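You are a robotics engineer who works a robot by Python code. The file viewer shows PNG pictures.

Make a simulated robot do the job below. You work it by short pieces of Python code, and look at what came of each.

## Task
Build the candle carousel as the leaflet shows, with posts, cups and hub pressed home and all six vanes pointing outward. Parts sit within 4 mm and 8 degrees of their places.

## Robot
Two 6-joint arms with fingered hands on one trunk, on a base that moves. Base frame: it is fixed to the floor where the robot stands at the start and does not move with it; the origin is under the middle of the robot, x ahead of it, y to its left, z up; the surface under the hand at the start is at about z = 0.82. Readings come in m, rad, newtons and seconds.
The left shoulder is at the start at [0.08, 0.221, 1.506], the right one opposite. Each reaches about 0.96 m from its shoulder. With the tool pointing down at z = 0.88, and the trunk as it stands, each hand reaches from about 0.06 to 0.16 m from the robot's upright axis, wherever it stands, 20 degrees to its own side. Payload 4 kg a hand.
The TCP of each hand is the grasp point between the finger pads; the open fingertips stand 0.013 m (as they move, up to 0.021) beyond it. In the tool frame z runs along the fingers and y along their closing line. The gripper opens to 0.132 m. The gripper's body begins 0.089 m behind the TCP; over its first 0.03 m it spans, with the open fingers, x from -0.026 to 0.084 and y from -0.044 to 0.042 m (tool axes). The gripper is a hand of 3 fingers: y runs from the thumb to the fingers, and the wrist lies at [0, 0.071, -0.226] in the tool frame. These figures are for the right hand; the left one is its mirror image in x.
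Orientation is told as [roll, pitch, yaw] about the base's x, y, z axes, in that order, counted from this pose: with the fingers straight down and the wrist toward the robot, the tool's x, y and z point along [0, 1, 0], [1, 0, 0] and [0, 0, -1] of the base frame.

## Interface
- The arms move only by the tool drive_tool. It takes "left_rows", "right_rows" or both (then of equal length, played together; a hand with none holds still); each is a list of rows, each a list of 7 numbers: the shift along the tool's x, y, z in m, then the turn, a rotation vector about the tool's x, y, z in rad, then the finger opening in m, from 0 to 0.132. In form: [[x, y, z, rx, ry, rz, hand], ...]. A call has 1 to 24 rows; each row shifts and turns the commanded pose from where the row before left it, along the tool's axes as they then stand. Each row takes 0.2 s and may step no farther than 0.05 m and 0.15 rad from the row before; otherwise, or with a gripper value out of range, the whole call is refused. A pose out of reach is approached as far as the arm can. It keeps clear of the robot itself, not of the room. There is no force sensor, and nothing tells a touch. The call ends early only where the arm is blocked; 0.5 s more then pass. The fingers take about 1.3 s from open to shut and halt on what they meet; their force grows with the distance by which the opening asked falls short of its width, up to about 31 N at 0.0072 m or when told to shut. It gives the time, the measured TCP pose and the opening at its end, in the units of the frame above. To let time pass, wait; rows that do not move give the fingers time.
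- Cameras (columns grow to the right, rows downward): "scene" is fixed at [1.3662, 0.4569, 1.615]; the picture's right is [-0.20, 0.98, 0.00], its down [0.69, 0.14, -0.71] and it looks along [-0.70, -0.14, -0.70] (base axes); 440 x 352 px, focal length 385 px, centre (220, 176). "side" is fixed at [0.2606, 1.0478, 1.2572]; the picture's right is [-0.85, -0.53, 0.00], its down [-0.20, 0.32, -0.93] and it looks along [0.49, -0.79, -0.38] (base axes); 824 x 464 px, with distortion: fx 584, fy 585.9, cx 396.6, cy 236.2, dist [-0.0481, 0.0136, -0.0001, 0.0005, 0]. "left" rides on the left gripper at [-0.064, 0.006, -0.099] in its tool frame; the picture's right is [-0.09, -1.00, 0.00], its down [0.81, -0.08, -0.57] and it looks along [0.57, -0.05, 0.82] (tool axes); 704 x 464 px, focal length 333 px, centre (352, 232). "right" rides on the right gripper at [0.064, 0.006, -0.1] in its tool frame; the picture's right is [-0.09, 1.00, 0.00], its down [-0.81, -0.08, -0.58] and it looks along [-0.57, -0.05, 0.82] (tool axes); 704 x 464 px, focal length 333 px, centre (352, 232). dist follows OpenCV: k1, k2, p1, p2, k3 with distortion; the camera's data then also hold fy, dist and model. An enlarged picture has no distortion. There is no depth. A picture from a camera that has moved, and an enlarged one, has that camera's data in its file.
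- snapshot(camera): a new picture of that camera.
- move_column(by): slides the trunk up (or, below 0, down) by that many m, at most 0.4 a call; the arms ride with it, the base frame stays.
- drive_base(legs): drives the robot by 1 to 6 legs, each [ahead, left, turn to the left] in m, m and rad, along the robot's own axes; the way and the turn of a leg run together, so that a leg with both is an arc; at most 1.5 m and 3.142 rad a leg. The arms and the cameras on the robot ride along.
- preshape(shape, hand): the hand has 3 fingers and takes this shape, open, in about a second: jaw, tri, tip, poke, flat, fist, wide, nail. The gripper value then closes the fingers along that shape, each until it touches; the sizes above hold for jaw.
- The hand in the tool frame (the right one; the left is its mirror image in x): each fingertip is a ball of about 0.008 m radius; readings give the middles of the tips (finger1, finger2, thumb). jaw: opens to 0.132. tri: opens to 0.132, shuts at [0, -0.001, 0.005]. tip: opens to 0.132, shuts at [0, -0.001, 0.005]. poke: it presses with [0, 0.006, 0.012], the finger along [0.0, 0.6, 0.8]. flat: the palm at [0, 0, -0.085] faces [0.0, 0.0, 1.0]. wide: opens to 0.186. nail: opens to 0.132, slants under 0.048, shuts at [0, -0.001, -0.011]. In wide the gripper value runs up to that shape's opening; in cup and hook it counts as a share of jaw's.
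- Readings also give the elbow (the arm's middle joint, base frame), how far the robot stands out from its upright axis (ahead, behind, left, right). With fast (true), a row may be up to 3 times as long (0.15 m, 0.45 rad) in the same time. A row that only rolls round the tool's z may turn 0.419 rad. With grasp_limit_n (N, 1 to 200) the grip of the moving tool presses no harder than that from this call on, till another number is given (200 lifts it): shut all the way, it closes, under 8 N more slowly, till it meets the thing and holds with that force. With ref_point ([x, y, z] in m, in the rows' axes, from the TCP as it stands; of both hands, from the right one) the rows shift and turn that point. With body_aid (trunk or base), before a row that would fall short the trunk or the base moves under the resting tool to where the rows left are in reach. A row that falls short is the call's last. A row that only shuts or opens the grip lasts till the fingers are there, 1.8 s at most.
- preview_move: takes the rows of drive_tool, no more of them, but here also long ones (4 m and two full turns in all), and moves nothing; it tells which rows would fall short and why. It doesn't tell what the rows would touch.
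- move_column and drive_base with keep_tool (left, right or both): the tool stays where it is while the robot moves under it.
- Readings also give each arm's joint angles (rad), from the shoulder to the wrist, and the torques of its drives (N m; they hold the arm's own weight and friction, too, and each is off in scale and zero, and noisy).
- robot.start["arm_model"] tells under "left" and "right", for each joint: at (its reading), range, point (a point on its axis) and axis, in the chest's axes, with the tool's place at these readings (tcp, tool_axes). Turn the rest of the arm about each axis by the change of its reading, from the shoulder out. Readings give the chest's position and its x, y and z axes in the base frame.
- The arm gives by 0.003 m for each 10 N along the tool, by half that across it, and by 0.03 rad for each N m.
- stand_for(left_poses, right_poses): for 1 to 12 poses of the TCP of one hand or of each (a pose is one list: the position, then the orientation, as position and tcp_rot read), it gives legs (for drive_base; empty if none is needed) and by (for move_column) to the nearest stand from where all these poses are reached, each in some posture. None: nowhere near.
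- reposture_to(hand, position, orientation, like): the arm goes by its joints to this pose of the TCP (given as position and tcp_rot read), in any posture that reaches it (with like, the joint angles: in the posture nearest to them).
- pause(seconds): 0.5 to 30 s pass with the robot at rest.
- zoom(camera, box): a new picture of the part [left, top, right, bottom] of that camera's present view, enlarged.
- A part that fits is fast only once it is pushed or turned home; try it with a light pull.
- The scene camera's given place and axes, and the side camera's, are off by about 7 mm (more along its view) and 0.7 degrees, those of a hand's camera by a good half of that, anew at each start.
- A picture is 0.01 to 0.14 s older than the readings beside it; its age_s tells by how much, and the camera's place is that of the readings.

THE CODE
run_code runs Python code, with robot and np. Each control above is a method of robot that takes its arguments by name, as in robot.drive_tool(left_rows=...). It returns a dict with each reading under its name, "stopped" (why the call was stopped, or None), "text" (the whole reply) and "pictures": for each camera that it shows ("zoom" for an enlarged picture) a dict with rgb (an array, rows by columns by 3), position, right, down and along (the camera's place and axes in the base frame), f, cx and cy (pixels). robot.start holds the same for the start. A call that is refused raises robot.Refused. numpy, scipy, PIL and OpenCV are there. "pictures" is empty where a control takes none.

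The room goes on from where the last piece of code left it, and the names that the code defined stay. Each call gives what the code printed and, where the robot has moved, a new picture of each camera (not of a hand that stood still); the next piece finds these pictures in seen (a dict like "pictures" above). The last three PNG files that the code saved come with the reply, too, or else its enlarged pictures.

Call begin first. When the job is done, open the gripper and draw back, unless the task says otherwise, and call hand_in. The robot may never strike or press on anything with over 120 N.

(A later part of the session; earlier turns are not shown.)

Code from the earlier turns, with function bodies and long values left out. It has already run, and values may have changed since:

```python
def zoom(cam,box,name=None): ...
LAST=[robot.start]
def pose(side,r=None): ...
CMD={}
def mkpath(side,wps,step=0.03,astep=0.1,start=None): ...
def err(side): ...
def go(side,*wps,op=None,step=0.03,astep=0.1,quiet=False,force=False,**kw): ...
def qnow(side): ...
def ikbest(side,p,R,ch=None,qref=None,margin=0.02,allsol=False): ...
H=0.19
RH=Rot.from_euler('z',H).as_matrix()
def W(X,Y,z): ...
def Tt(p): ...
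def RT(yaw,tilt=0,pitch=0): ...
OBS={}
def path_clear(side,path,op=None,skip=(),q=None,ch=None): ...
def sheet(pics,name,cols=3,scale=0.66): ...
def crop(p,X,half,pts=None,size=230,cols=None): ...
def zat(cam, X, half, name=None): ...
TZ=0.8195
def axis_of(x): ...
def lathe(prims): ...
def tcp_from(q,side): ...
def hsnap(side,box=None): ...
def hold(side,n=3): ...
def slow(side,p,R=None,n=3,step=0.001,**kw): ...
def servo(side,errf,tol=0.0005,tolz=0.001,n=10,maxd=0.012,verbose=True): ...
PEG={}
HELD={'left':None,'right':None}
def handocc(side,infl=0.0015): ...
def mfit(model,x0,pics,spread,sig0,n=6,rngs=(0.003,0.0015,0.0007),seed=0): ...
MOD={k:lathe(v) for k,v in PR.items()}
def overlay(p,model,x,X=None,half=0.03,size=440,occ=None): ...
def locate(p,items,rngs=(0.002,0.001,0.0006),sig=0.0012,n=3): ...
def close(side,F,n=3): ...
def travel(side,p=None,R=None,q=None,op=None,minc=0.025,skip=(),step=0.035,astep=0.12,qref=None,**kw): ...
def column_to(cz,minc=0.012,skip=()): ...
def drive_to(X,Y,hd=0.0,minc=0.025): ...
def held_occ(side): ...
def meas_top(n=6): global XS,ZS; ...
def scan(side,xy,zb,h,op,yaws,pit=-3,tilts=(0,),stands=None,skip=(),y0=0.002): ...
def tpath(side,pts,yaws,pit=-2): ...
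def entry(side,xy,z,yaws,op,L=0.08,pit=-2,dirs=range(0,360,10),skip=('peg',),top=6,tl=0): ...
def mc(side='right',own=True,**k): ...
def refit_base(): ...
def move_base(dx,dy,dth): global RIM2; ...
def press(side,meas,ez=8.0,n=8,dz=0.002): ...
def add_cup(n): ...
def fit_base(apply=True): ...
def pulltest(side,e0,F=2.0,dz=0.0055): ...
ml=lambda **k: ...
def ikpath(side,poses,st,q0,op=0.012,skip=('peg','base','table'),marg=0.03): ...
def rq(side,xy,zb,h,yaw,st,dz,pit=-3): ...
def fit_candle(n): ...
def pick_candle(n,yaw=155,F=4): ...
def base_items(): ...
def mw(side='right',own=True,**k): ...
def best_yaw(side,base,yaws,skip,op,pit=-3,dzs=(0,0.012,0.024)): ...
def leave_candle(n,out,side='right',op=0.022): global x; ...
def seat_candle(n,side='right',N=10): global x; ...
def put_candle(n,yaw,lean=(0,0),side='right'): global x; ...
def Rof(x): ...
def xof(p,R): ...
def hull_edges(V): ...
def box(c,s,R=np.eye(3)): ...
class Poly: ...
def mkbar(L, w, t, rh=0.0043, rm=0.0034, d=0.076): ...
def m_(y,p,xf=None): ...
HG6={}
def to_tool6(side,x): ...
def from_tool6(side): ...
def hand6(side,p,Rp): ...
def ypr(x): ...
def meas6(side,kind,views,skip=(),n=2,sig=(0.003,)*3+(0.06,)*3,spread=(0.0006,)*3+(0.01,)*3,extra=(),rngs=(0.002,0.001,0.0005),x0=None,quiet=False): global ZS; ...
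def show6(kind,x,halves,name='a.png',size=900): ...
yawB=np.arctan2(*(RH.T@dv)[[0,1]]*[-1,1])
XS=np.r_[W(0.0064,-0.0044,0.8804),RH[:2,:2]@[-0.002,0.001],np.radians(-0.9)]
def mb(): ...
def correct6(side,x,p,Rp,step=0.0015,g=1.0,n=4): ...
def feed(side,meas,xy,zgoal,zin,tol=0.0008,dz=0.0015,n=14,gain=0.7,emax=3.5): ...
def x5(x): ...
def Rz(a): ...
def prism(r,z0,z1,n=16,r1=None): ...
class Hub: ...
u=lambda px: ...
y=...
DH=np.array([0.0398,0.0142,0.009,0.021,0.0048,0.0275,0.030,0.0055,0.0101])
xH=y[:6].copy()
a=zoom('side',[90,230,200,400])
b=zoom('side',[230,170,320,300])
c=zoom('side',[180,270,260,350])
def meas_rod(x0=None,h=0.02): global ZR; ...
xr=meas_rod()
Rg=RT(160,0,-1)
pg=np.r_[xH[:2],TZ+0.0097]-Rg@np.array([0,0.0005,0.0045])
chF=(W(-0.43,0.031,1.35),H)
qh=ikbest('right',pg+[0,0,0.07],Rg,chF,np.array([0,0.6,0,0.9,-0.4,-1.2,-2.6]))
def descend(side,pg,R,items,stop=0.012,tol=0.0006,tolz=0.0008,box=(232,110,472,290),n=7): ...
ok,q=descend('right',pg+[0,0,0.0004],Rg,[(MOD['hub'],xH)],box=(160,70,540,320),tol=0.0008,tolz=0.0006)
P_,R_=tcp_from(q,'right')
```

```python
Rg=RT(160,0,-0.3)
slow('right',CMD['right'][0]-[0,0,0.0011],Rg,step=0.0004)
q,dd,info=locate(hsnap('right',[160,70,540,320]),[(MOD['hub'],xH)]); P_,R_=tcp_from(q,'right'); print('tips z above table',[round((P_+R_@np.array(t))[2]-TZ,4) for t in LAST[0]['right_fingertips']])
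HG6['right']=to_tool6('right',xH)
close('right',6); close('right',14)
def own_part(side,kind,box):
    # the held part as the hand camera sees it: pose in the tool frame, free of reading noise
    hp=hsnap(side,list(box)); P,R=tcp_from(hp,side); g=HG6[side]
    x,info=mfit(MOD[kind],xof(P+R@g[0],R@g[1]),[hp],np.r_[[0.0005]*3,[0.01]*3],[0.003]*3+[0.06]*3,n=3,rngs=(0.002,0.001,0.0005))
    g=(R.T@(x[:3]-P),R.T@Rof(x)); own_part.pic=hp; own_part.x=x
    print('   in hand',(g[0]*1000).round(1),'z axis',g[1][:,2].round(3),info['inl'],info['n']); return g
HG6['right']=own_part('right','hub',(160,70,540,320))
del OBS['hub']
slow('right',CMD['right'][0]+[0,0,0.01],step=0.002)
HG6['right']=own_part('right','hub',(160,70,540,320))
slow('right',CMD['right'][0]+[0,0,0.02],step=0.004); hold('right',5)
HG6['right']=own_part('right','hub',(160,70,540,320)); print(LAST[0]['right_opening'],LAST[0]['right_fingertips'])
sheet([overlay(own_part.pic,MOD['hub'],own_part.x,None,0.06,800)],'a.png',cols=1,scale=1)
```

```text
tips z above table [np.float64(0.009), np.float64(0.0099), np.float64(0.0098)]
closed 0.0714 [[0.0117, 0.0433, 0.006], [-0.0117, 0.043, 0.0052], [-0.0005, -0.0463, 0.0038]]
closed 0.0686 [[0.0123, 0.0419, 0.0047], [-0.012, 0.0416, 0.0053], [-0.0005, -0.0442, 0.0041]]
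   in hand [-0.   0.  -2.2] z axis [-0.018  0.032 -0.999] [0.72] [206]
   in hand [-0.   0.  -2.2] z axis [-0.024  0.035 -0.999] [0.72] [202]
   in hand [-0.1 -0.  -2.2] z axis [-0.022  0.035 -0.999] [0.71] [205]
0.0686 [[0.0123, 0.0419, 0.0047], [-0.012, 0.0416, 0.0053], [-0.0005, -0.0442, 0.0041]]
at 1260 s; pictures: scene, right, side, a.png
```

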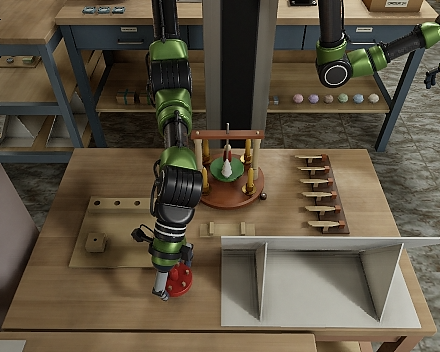

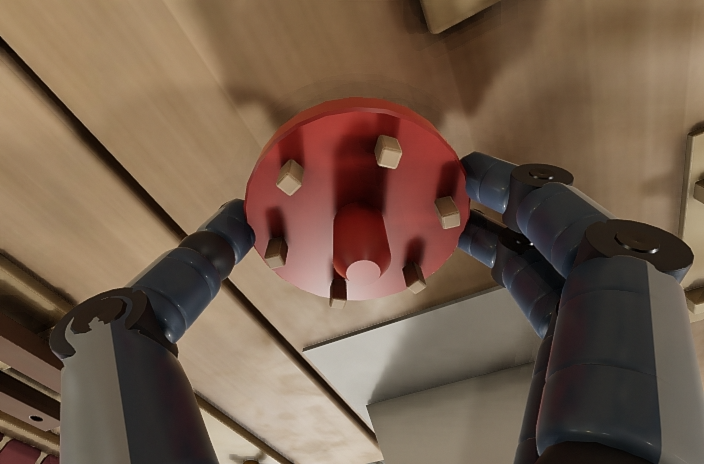

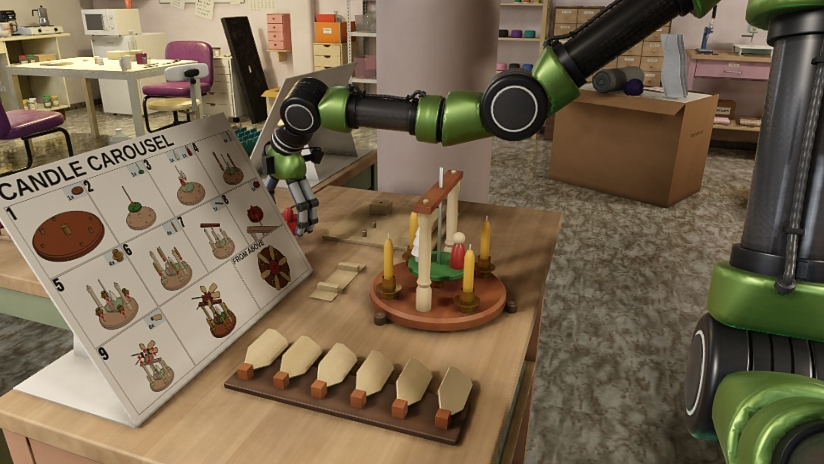

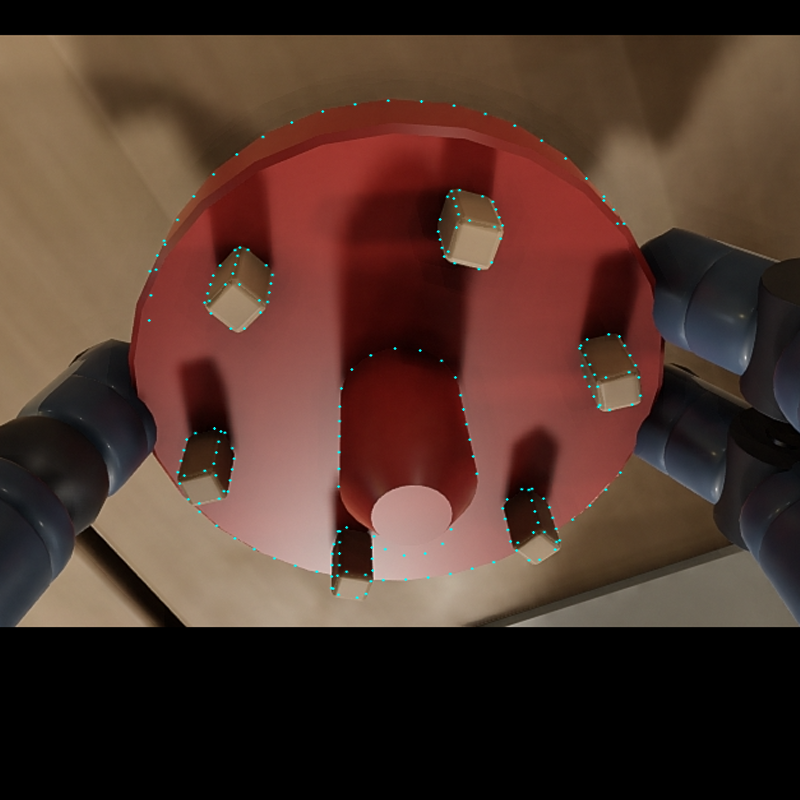

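```python
DH[5]=0.0265; MOD['hub']=Hub(DH)
def held_pts(side,L): g=HG6[side]; return np.array([[*(g[0]+g[1]@np.array(l[:3])),l[3]] for l in L])
HELD['right']=held_pts('right',[[0.032*np.cos(t),0.032*np.sin(t),-0.007,0.008] for t in np.arange(16)*np.pi/8]+[[0.016*np.cos(t),0.016*np.sin(t),-0.007,0.0075] for t in np.arange(8)*np.pi/4]+[[0,0,-0.007,0.0075]])
go('right',(CMD['right'][0]+RH@np.array([-0.04,-0.04,0.03]),CMD['right'][1]),step=0.012)
column_to(1.565)
drive_to(-0.527,0.031)
RHUB=Rz(yawB+np.pi/6)@RH
p,R=hand6('right',np.r_[xr[:2],1.0325+0.0142+0.012],RHUB)
print(Tt(pose('right')[0]),np.degrees(np.arctan2(*(RH.T@R[:,1])[[1,0]])))
wps=[(p+RH@np.array([0.12,-0.06,0.03]),R),(p+RH@np.array([0.02,-0.01,0.012]),R),(p,R)]
b,w=path_clear('right',mkpath('right',wps,0.01),0.07); print(b,w, ikpath('right',[(p,R),(p-[0,0,0.04],R)],(-0.527,0.031,1.565),qnow('right'),0.085,('spindle',)))
```

```text
right at [0.9425 0.2248 0.8931] err mm/deg [-0.64  1.57  0.71] [ 0.08  0.15 -0.03] open 0.0686
column clear (0.053749865803815, 'bar0')
chest [0.1914, 0.2695, 1.5616] [-0.816, 0.024]
drive clear (0.11312209895060633, 'leaf0')
robot [-0.5269  0.0307  1.5609] 0.011 None
[ 0.1995 -0.1547  1.1046] 141.71311266560394
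(0.0102, 'spindle', 26) 1.0299915862738687e-11 (np.float64(0.0), np.float64(0.43), (-0.001, 'bar1'), array([-0.5 ,  0.22,  0.  ,  1.56, -0.59, -1.49, -2.01]))
at 1267 s; pictures: scene, right, left, side
```

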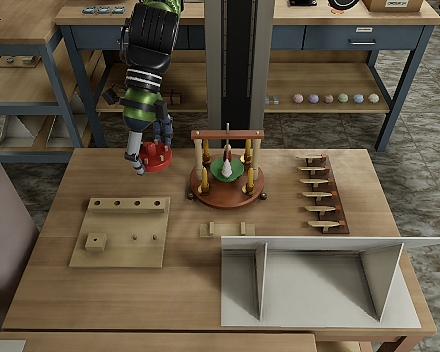

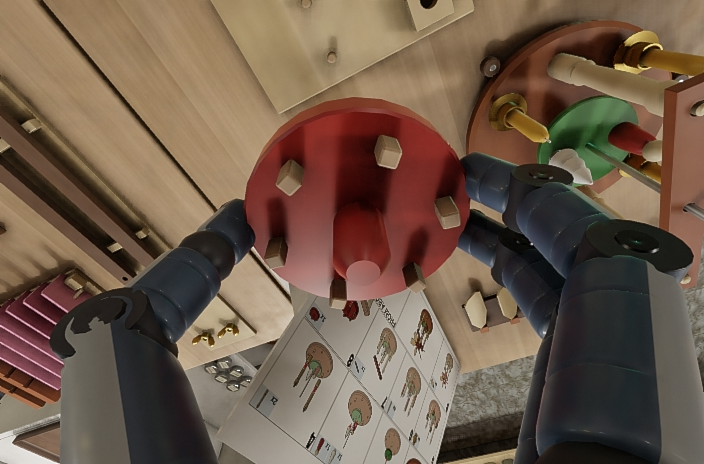

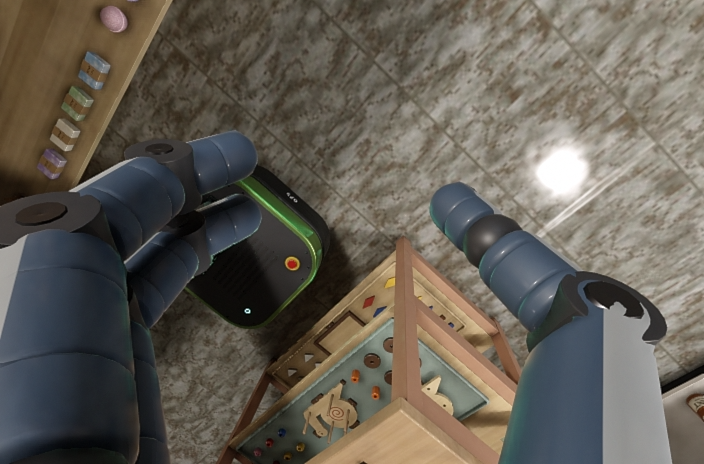

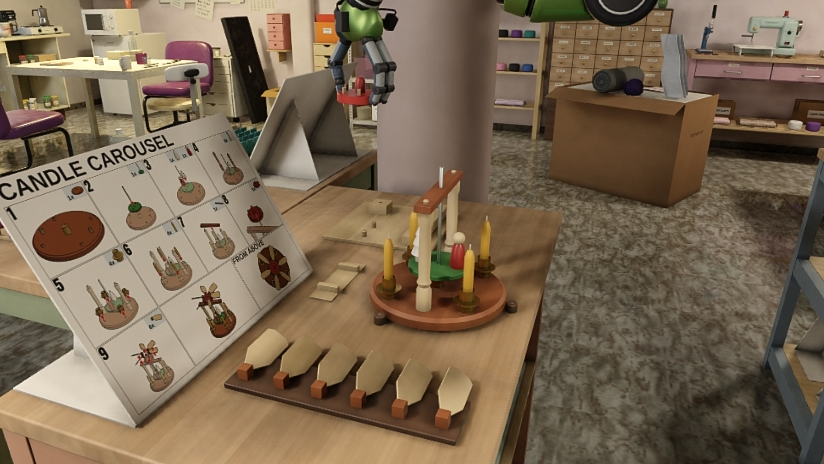

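```python
RHUB=Rz(XS[5]+np.pi/6)@RH
p,R=hand6('right',np.r_[xr[:2],1.0325+0.0142+0.010],RHUB)
wps=[(p+RH@np.array([0.12,-0.06,0.03]),R),(p+RH@np.array([0.02,-0.01,0.012]),R),(p,R)]
go('right',*wps[:2],step=0.012); go('right',wps[2],step=0.003)
def mh(**k): return meas6('right','hub',[('side',(0,0,0),0.032),('scene',(0,0,0),0.045)],skip=('spindle',),n=3,**k)
x=mh(); x=mh()
show6('hub',x,(0.05,0.05))
```

```text
right at [0.6478 0.3099 1.0679] err mm/deg [-1.79 -2.08  1.41] [ 0.16  0.06 -0.04] open 0.0685
right at [0.6267 0.3165 1.0558] err mm/deg [-1.36 -1.53  1.31] [ 0.16  0.06 -0.04] open 0.0686
   hub [ 0.0043 -0.0049  1.0577] rot [ 2.06 -2.53 29.07] hand [-0.2  0.8 -1.8] err [-1.4 -1.5  1.3] 0.0686 [0.6, 0.61] [109, 158]
   hub [ 0.0043 -0.0048  1.0575] rot [ 2.32 -2.6  29.08] hand [-0.3  0.9 -1.7] err [-1.4 -1.5  1.3] 0.0686 [0.63, 0.62] [108, 158]
at 1273 s; pictures: scene, right, side, a.png
```

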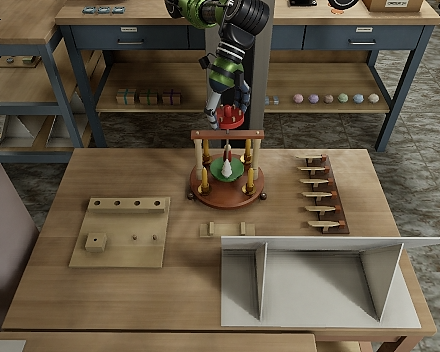

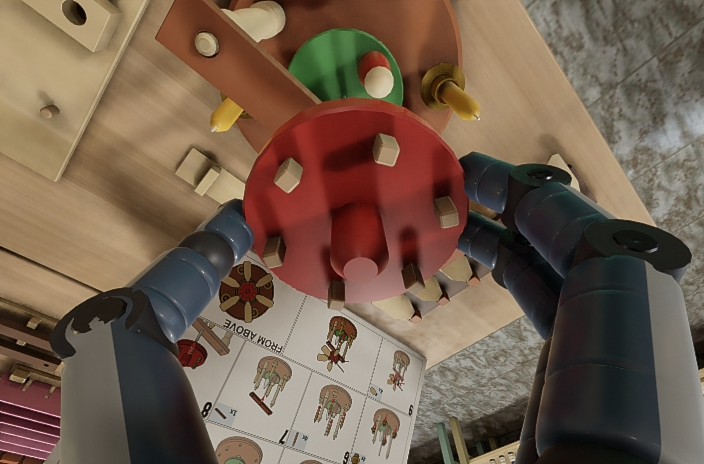

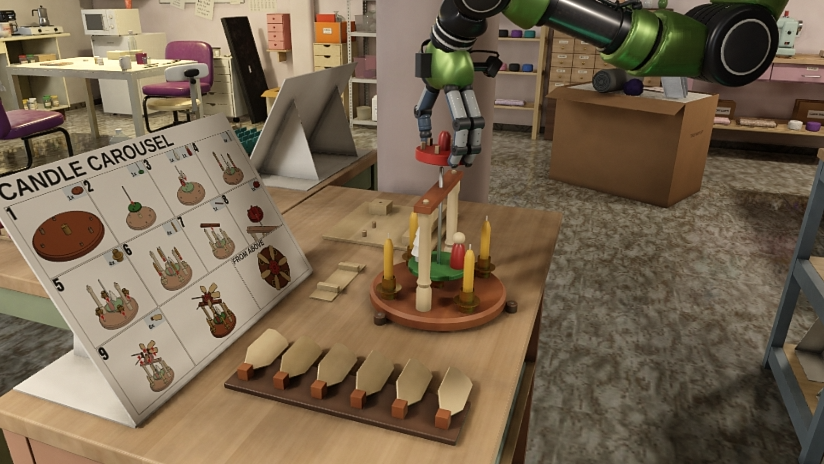

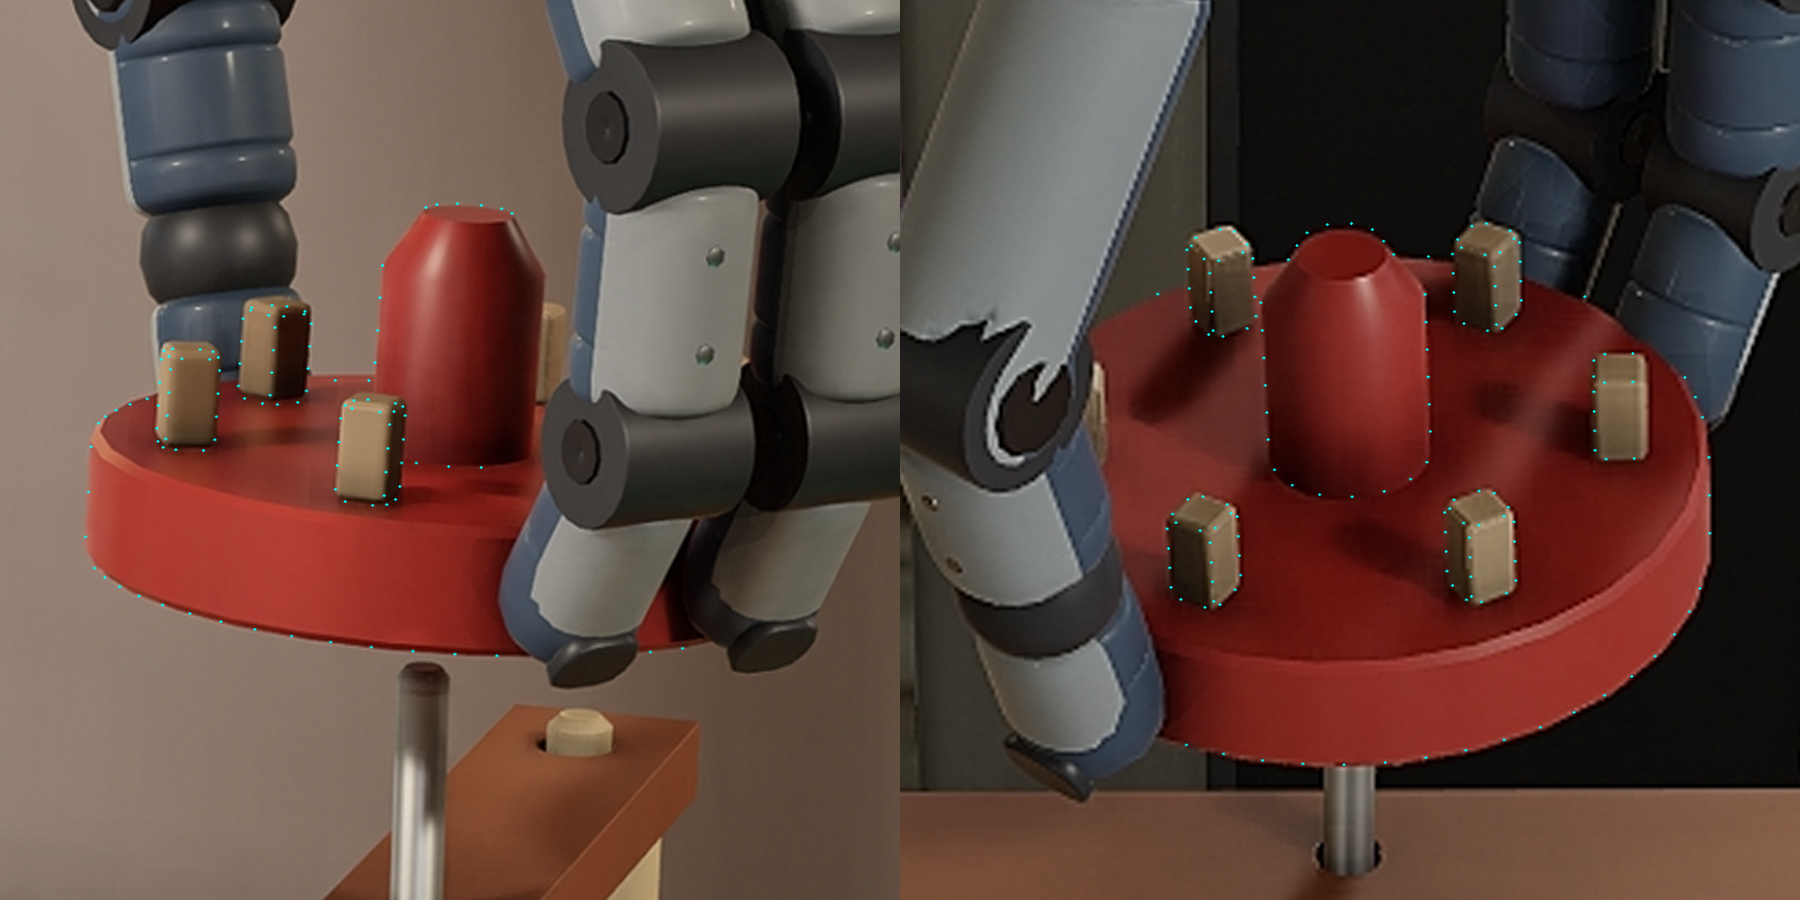

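```python
correct6('right',x,np.r_[xr[:2],1.0325+0.0142+0.005],RHUB,step=0.001)
x=mh(); hold('right',4); x=mh(); g=own_part('right','hub',(160,70,540,320)); print(HG6['right'][1][:,2].round(3), Tt(xr[:3]))
show6('hub',x,(0.05,0.05))
```

```text
hub [ 0.0057 -0.0048  1.052 ] rot [-0.14 -0.22 29.11] hand [ 0.8  0.1 -1.3] err [-2.2 -0.9  2. ] 0.0687 [0.59, 0.7] [107, 156]
   hub [ 0.006  -0.0047  1.0522] rot [-0.35 -0.16 29.13] hand [ 0.7  0.  -1.4] err [-2.  -0.8  2.1] 0.0687 [0.63, 0.7] [107, 155]
   in hand [ 0.1 -0.6 -2.4] z axis [ 0.019  0.03  -0.999] [0.74] [211]
[ 0.036  0.033 -0.999] [ 0.0064 -0.0043  1.0323]
at 1276 s; pictures: scene, right, side, a.png
```

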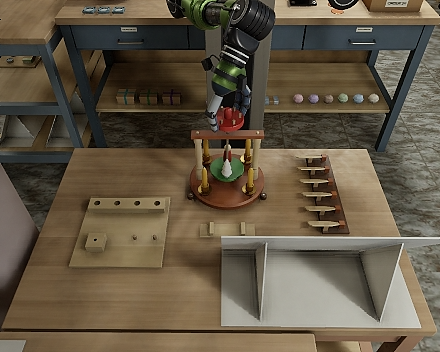

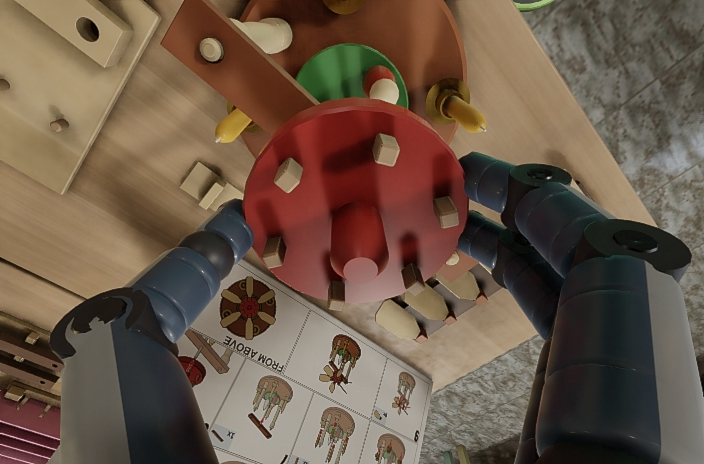

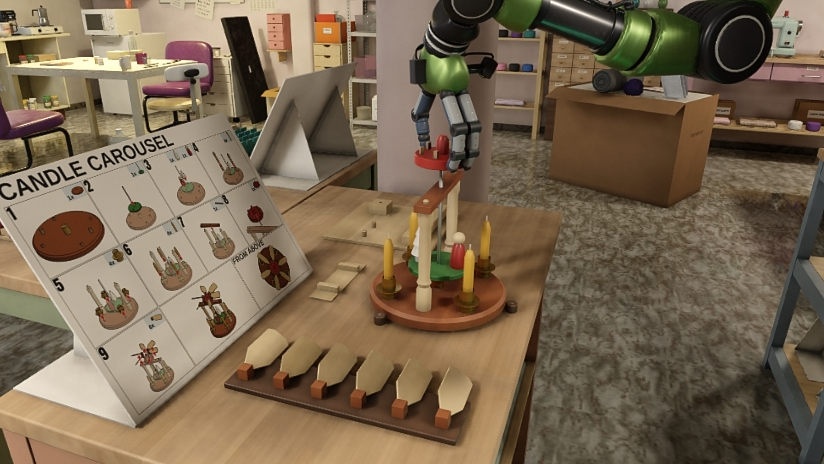

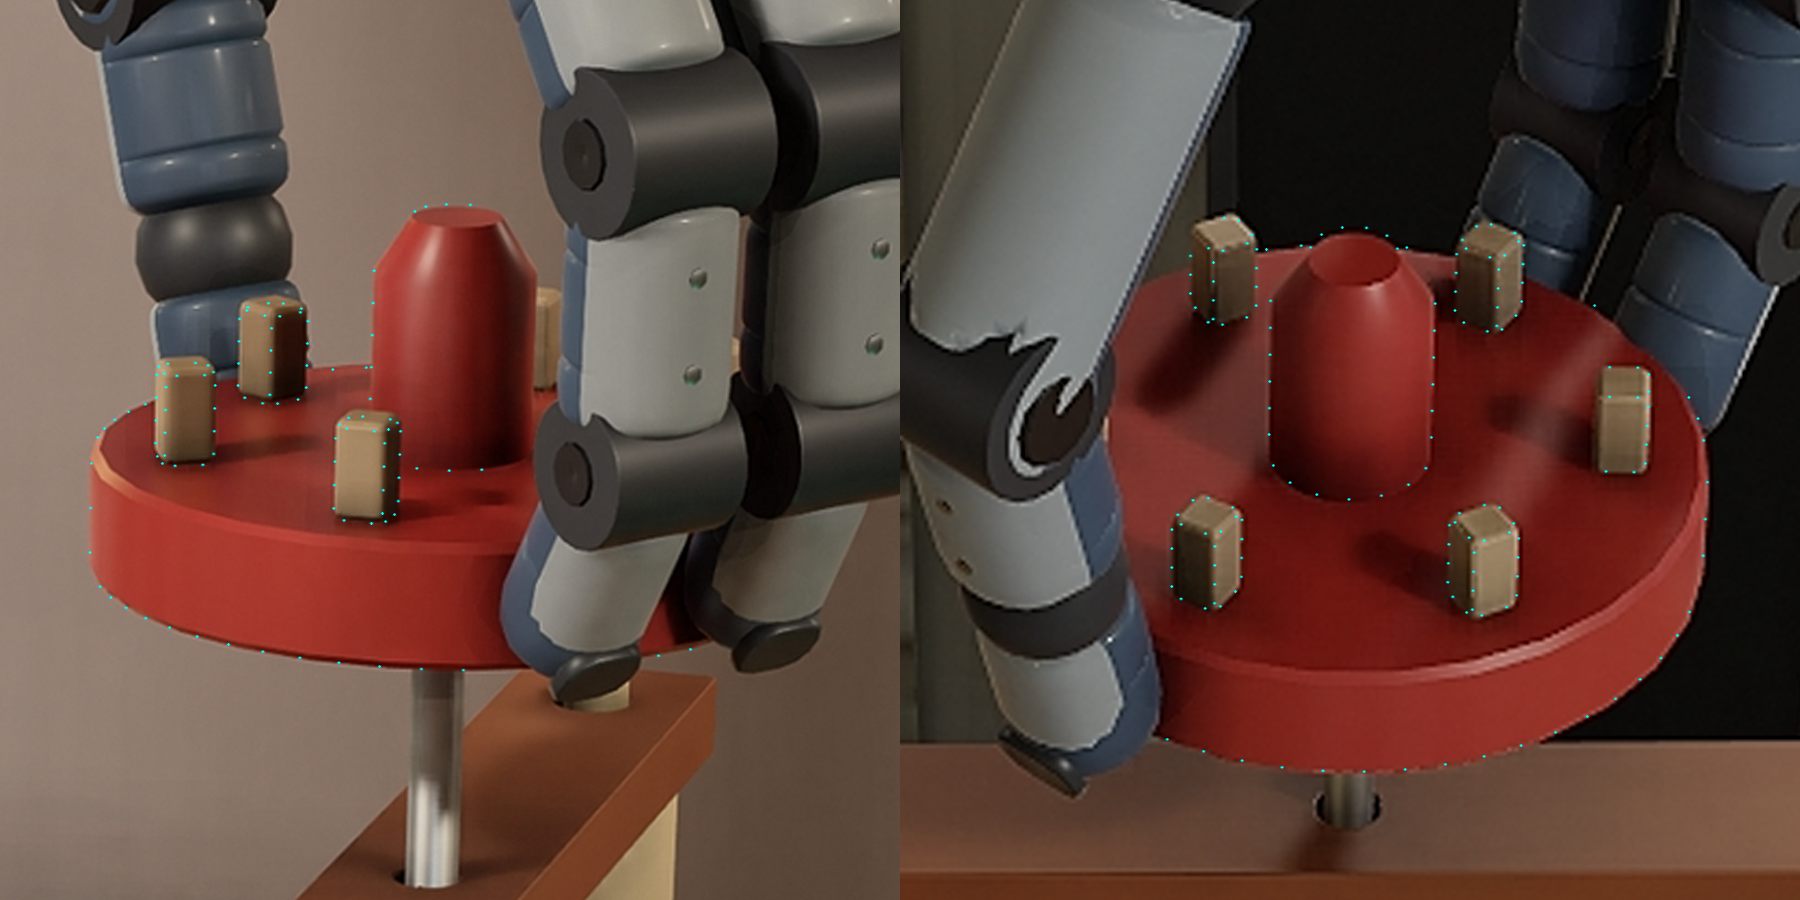

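```python
ok,x=feed('right',mh,xr,1.0475,1.0415,tol=0.0007,n=16); print(ok)
show6('hub',x,(0.05,0.05))
```

```text
hub [ 0.006  -0.0047  1.0522] rot [-0.24 -0.25 29.11] hand [ 0.7  0.  -1.4] err [-2.  -0.8  2.1] 0.0687 [0.64, 0.69] [106, 154]
   hub [ 0.0062 -0.0036  1.0499] rot [-0.28 -0.24 29.1 ] hand [ 1.4  0.4 -2.5] err [-1.6  0.4  0.2] 0.0687 [0.62, 0.69] [107, 155]
   hub [ 0.0062 -0.0038  1.0496] rot [-0.91  0.95 29.09] hand [ 1.3  0.4 -2.4] err [-1.9  0.5 -0.1] 0.0689 [0.57, 0.66] [105, 154]
   hub [ 0.0062 -0.0038  1.0496] rot [-0.88  0.89 29.1 ] hand [ 1.3  0.4 -2.4] err [-2.1  0.8  1.4] 0.0689 [0.62, 0.66] [105, 155]
   hub [ 0.0069 -0.0045  1.0484] rot [-1.01  1.03 29.11] hand [ 1.1  1.1 -2.8] err [-1.1  0.   1.4] 0.0689 [0.55, 0.7] [106, 155]
   hub [ 0.0068 -0.0043  1.0466] rot [-0.89  0.87 29.13] hand [-0.1  1.  -2.8] err [-1.6 -0.8  1.1] 0.0689 [0.58, 0.72] [108, 154]
   hub [ 0.0069 -0.0041  1.0454] rot [-1.07  1.09 29.11] hand [-0.1 -0.4 -1.7] err [-2.4  0.1  2.5] 0.0689 [0.53, 0.66] [109, 164]
   hub [ 0.0061 -0.004   1.0439] rot [-0.81  0.89 29.1 ] hand [ 0.7  0.1 -1.8] err [-2.1  0.6  2.4] 0.0687 [0.61, 0.73] [107, 158]
   hub [ 0.0057 -0.0047  1.042 ] rot [-1.07  1.06 29.18] hand [ 0.9  0.7 -2.4] err [-2.  -0.1  1.4] 0.0687 [0.58, 0.7] [105, 163]
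   hub [ 0.0058 -0.0044  1.0418] rot [-0.89  0.91 29.11] hand [ 0.9  0.8 -2.1] err [-2.3 -0.2  1.4] 0.0687 [0.63, 0.69] [107, 156]
   hub [ 0.0068 -0.0043  1.0405] rot [-0.73  0.84 29.12] hand [-0.5  0.8 -2.6] err [-2.5 -1.4  1.2] 0.0687 [0.58, 0.65] [107, 158]
True
at 1285 s; pictures: scene, right, side, a.png
```

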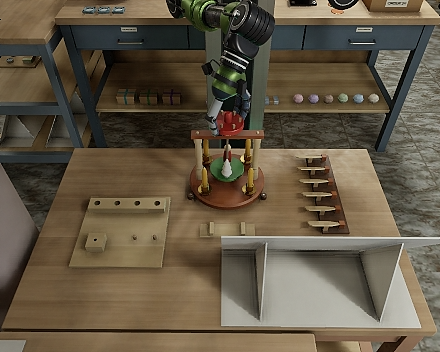

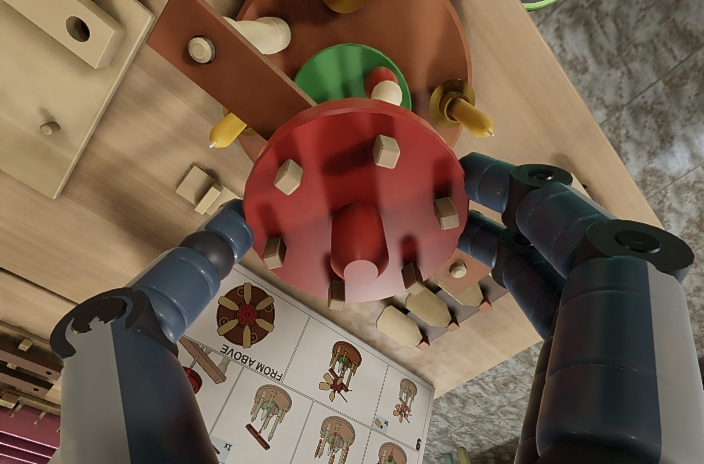

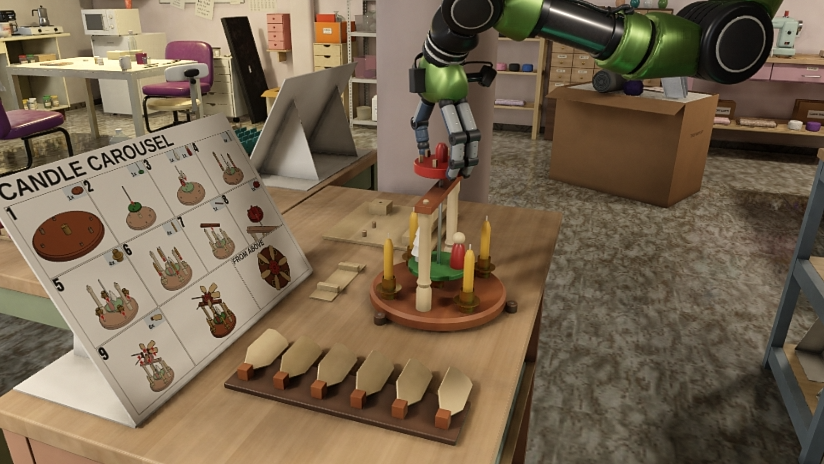

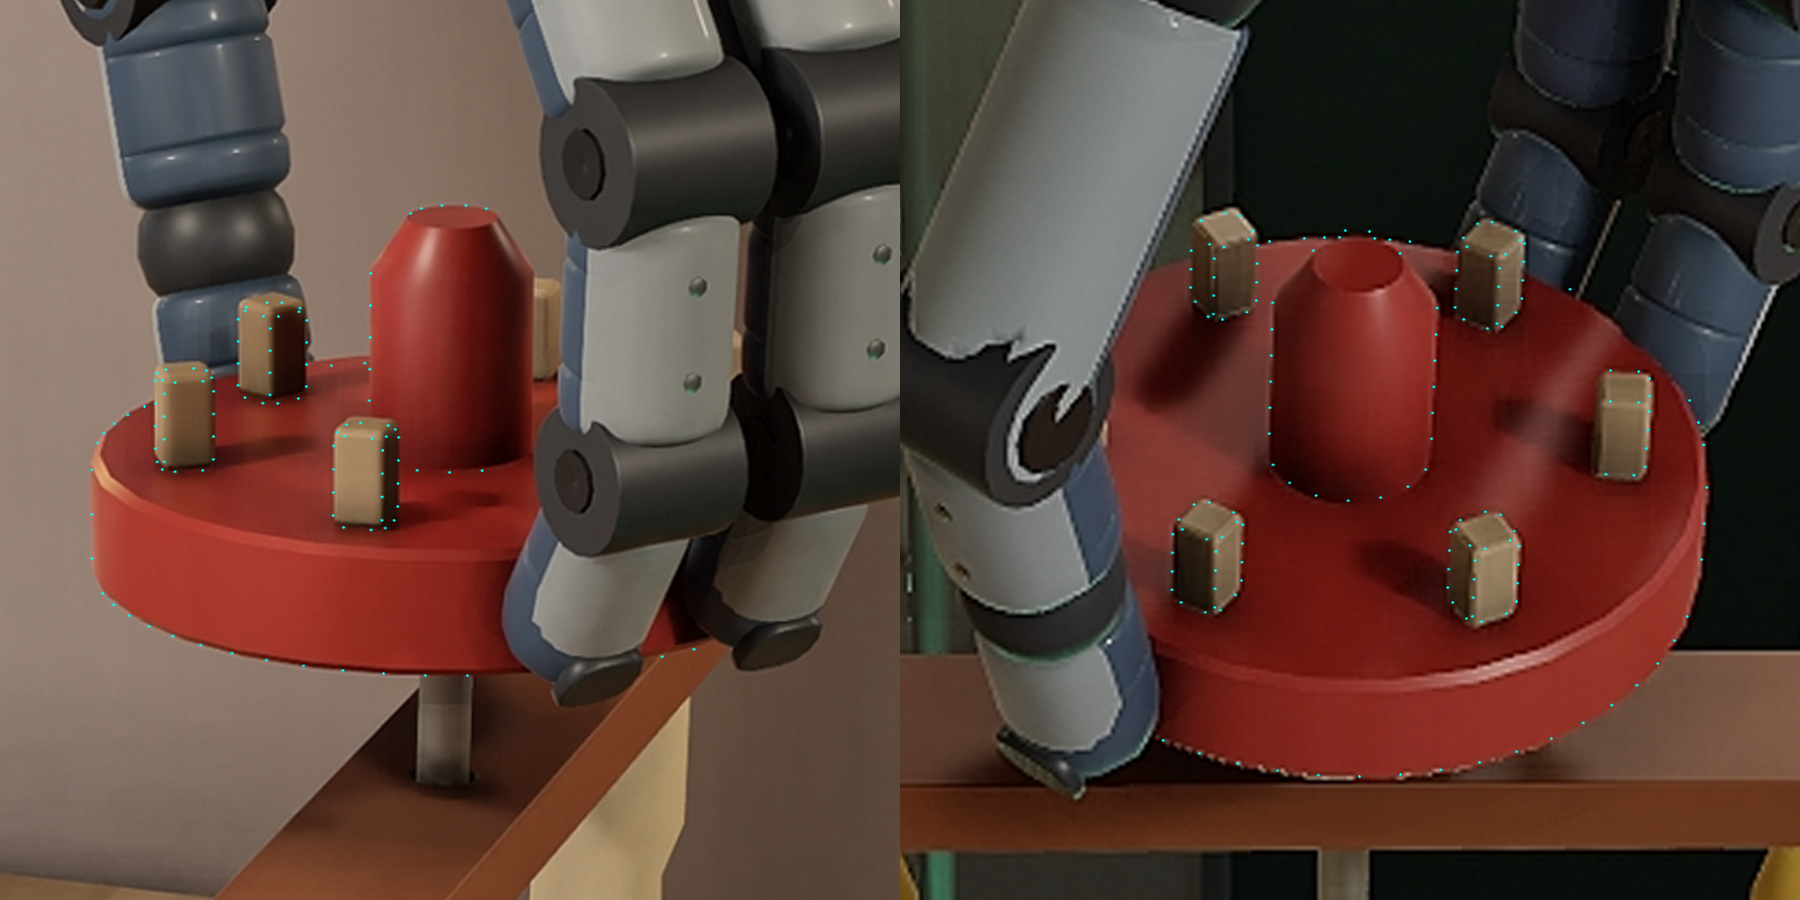

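```python
correct6('right',x,np.r_[xr[:2],x[2]-0.001],RHUB,step=0.001); x=mh()
e0=err('right')[0][2]
for k in range(9):
    slow('right',CMD['right'][0]+np.r_[(xr[:2]-x[:2])*0.5,-0.002],step=0.0008); zp=x[2]; x=mh()
    if err('right')[0][2]-e0>3 or np.abs(ypr(x)[:2]).max()>2.5 or x[2]<1.022: break
show6('hub',x,(0.05,0.05))
```

```text
hub [ 0.0072 -0.004   1.0396] rot [-0.43  0.58 29.18] hand [-0.1 -0.5 -1.4] err [-2.8  0.1  2.5] 0.0687 [0.6, 0.65] [109, 162]
   hub [ 0.0066 -0.0047  1.0372] rot [-0.13  0.48 29.1 ] hand [-1.3 -0.2 -2.4] err [-3.3 -1.7  1.1] 0.0687 [0.62, 0.72] [107, 162]
   hub [ 0.0058 -0.0041  1.0346] rot [ 0.45 -0.58 29.12] hand [ 0.4 -0.4 -2.9] err [-3.4  0.1  0. ] 0.0687 [0.57, 0.67] [108, 155]
   hub [ 0.0072 -0.0038  1.0347] rot [ 0.12  0.06 29.12] hand [ 0.1  1.  -2.7] err [-1.3 -0.3  2.2] 0.0686 [0.57, 0.67] [109, 160]
   hub [ 0.0068 -0.0037  1.0347] rot [ 0.09 -0.14 29.12] hand [-0.1  1.1 -3.1] err [-1.4 -0.2  3.9] 0.0685 [0.59, 0.66] [108, 159]
   hub [ 0.007  -0.0032  1.0346] rot [ 0.06 -0.1  29.05] hand [ 0.   1.  -4.6] err [-1.3  0.8  4.3] 0.068 [0.56, 0.67] [107, 158]
   hub [ 0.0071 -0.0043  1.0346] rot [ 0.38 -0.17 28.86] hand [-0.4 -0.5 -4.9] err [-2.2  0.7  6. ] 0.068 [0.59, 0.65] [109, 158]
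at 1291 s; pictures: scene, right, side, a.png
```

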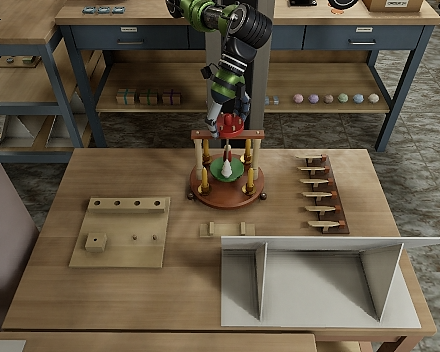

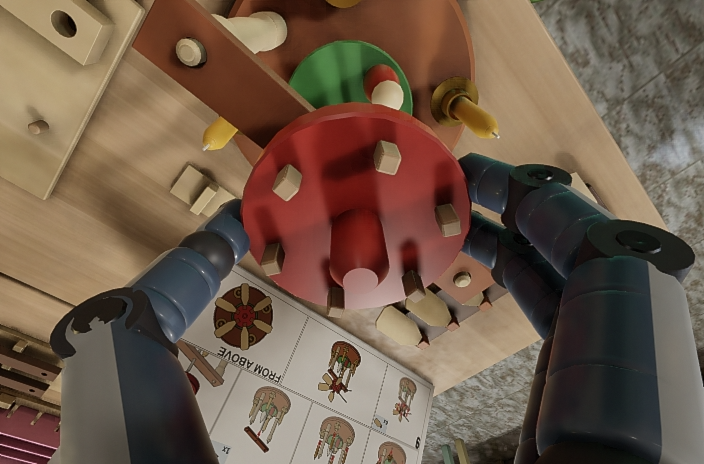

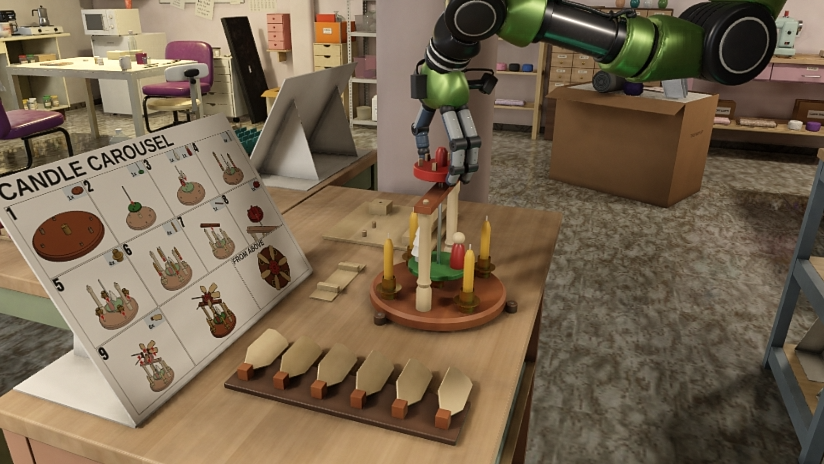

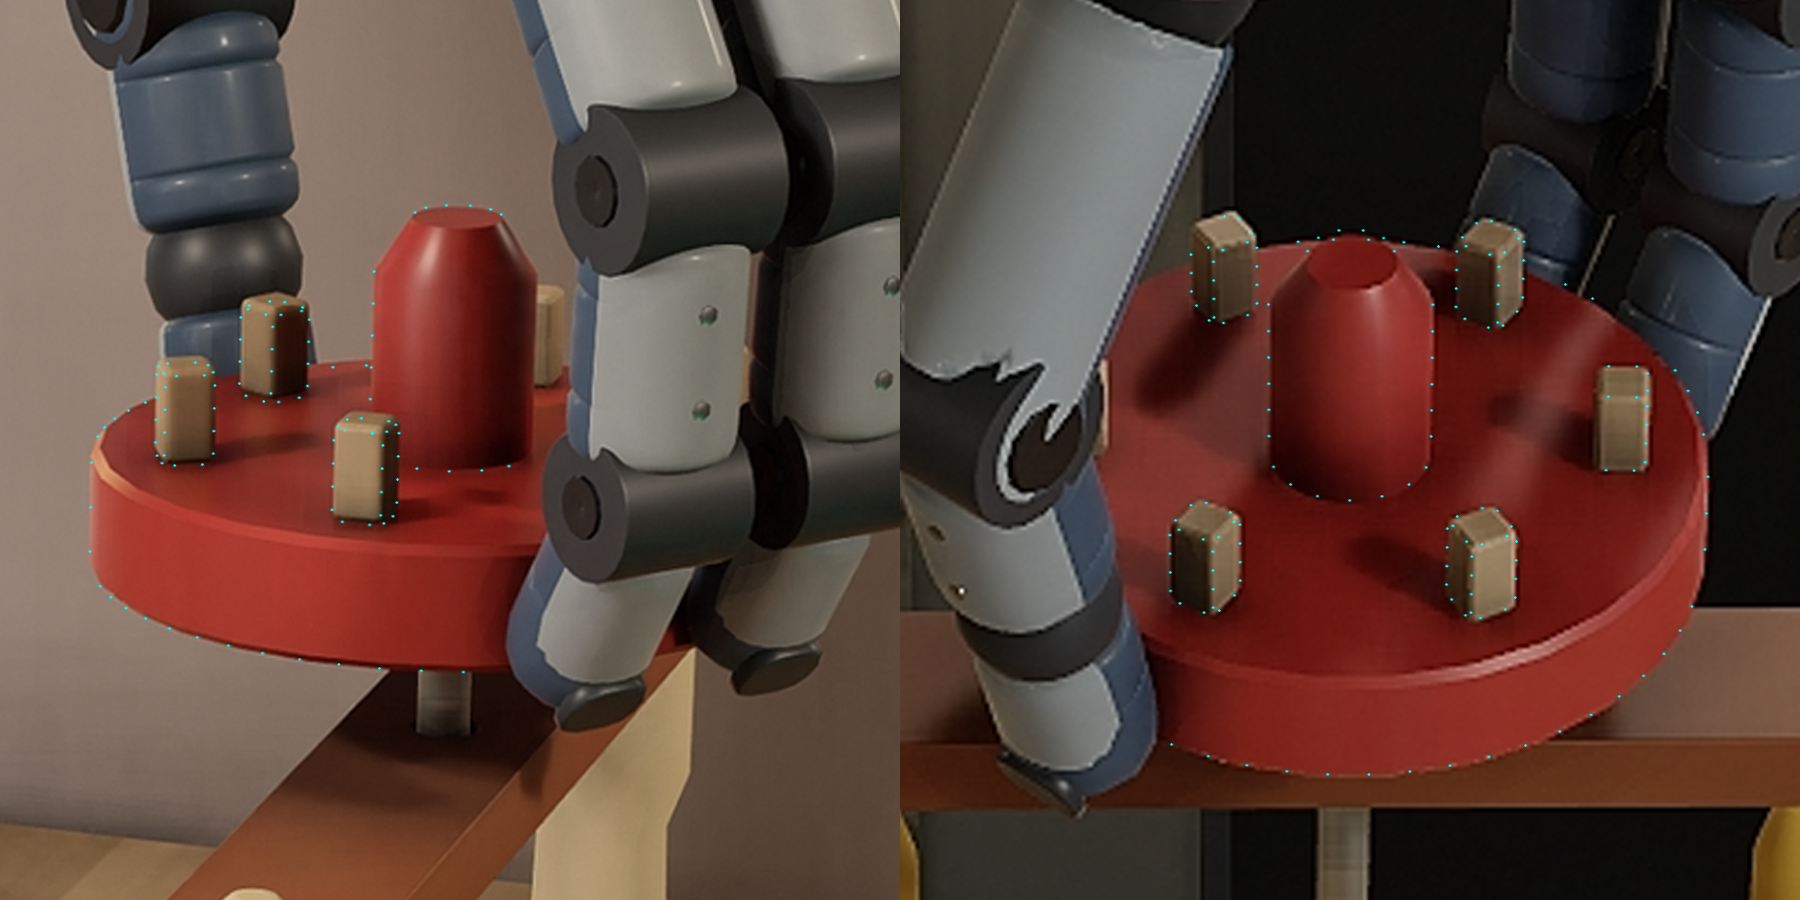

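```python
close('right',28)
for k in range(2):
    slow('right',CMD['right'][0]+[0,0,-0.0016],step=0.0008); hold('right',2); x=mh()
    if HG6['right'][0][2]<-0.0068: break
print(LAST[0]['right_fingertips'])
slow('right',CMD['right'][0]+[0,0,(err('right')[0][2]-1.5)/1000],step=0.001); x=mh()
close('right',8); x=mh()
_=meas_top(1)
show6('hub',x,(0.05,0.05)) if False else None
xs0=XS.copy()
```

```text
closed 0.0667 [[0.0119, 0.0406, 0.0038], [-0.0124, 0.0421, 0.0041], [-0.0003, -0.0424, 0.0023]]
   hub [ 0.0069 -0.0044  1.0346] rot [ 0.25 -0.22 28.77] hand [-0.2  0.5 -5.8] err [-1.5  0.3  6.7] 0.0666 [0.57, 0.65] [107, 156]
   hub [ 0.0073 -0.0035  1.0346] rot [ 0.1   0.01 28.73] hand [-1.1  0.3 -5.5] err [-1.9  0.6  8.6] 0.0666 [0.58, 0.68] [107, 158]
[[0.0119, 0.0406, 0.0038], [-0.0124, 0.0421, 0.0041], [-0.0003, -0.0424, 0.0023]]
   hub [ 0.0069 -0.0042  1.0346] rot [ 0.4  -0.24 28.69] hand [-1.4  1.2 -5.3] err [-1.6 -0.9  1.7] 0.0666 [0.62, 0.69] [106, 154]
closed 0.0687 [[0.0114, 0.0405, 0.0046], [-0.0126, 0.0414, 0.0054], [0.0002, -0.0447, 0.0045]]
   hub [ 0.0074 -0.0049  1.0347] rot [ 0.44 -0.01 28.75] hand [-1.3  0.3 -5. ] err [-1.7 -0.9  2.1] 0.0687 [0.59, 0.65] [108, 160]
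   spindle [ 0.0067 -0.0045  0.8804] [ 0.001 -0.003  1.   ] spin -1.3 [0.56, 0.87, 0.46, 0.81] 370
at 1299 s; pictures: scene, side, 2489_zoom.png, 2490_zoom.png, 2491_zoom.png
```

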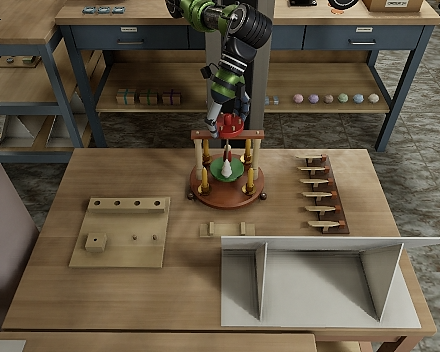

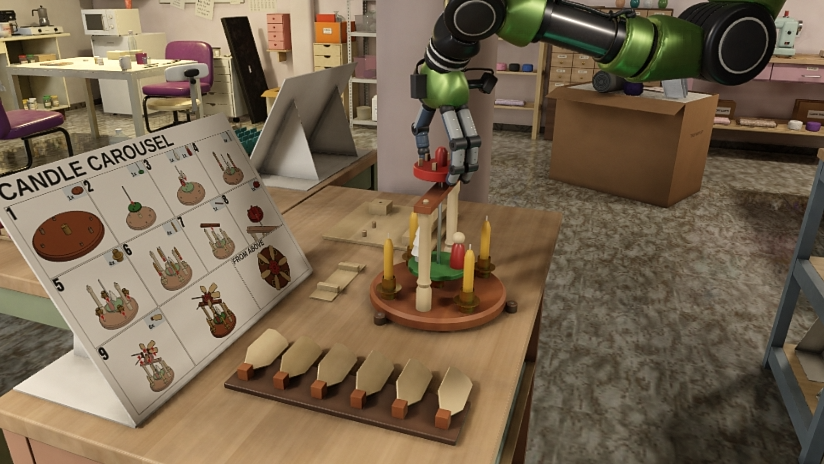

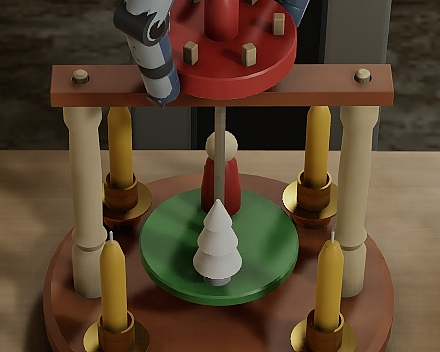

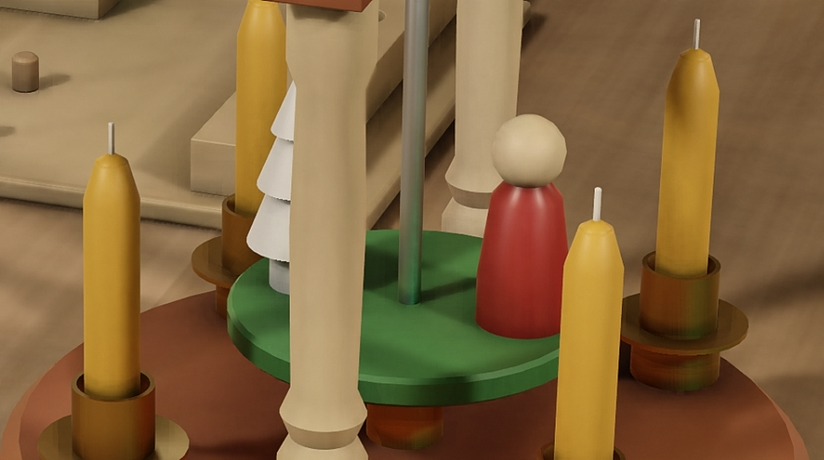

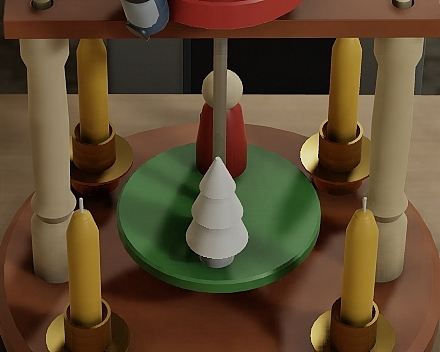

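```python
slow('right',CMD['right'][0]+[0,0,0.004],step=0.0008); hold('right',2); x=mh()
XS[2]+=x[2]-1.0346; _=meas_top(1)
print('hub rose',round((x[2]-1.0346)*1000,1),'disc rose',round((XS[2]-xs0[2])*1000,1))
sheet([overlay(ZS[2],_,XS,XS[:3]-[0,0,0.005],0.04,800)],'a.png',cols=1,scale=1)
```

```text
hub [ 0.0074 -0.0058  1.0354] rot [ 0.95 -0.52 28.7 ] hand [ 0.3 -0.8 -5. ] err [-1.7  0.  -1.1] 0.0691 [0.64, 0.66] [107, 160]
   spindle [ 0.0072 -0.0043  0.8812] [-0.002 -0.011  1.   ] spin -1.3 [0.54, 0.86, 0.46, 0.82] 368
hub rose 0.8 disc rose 0.8
at 1301 s; pictures: scene, side, a.png
```

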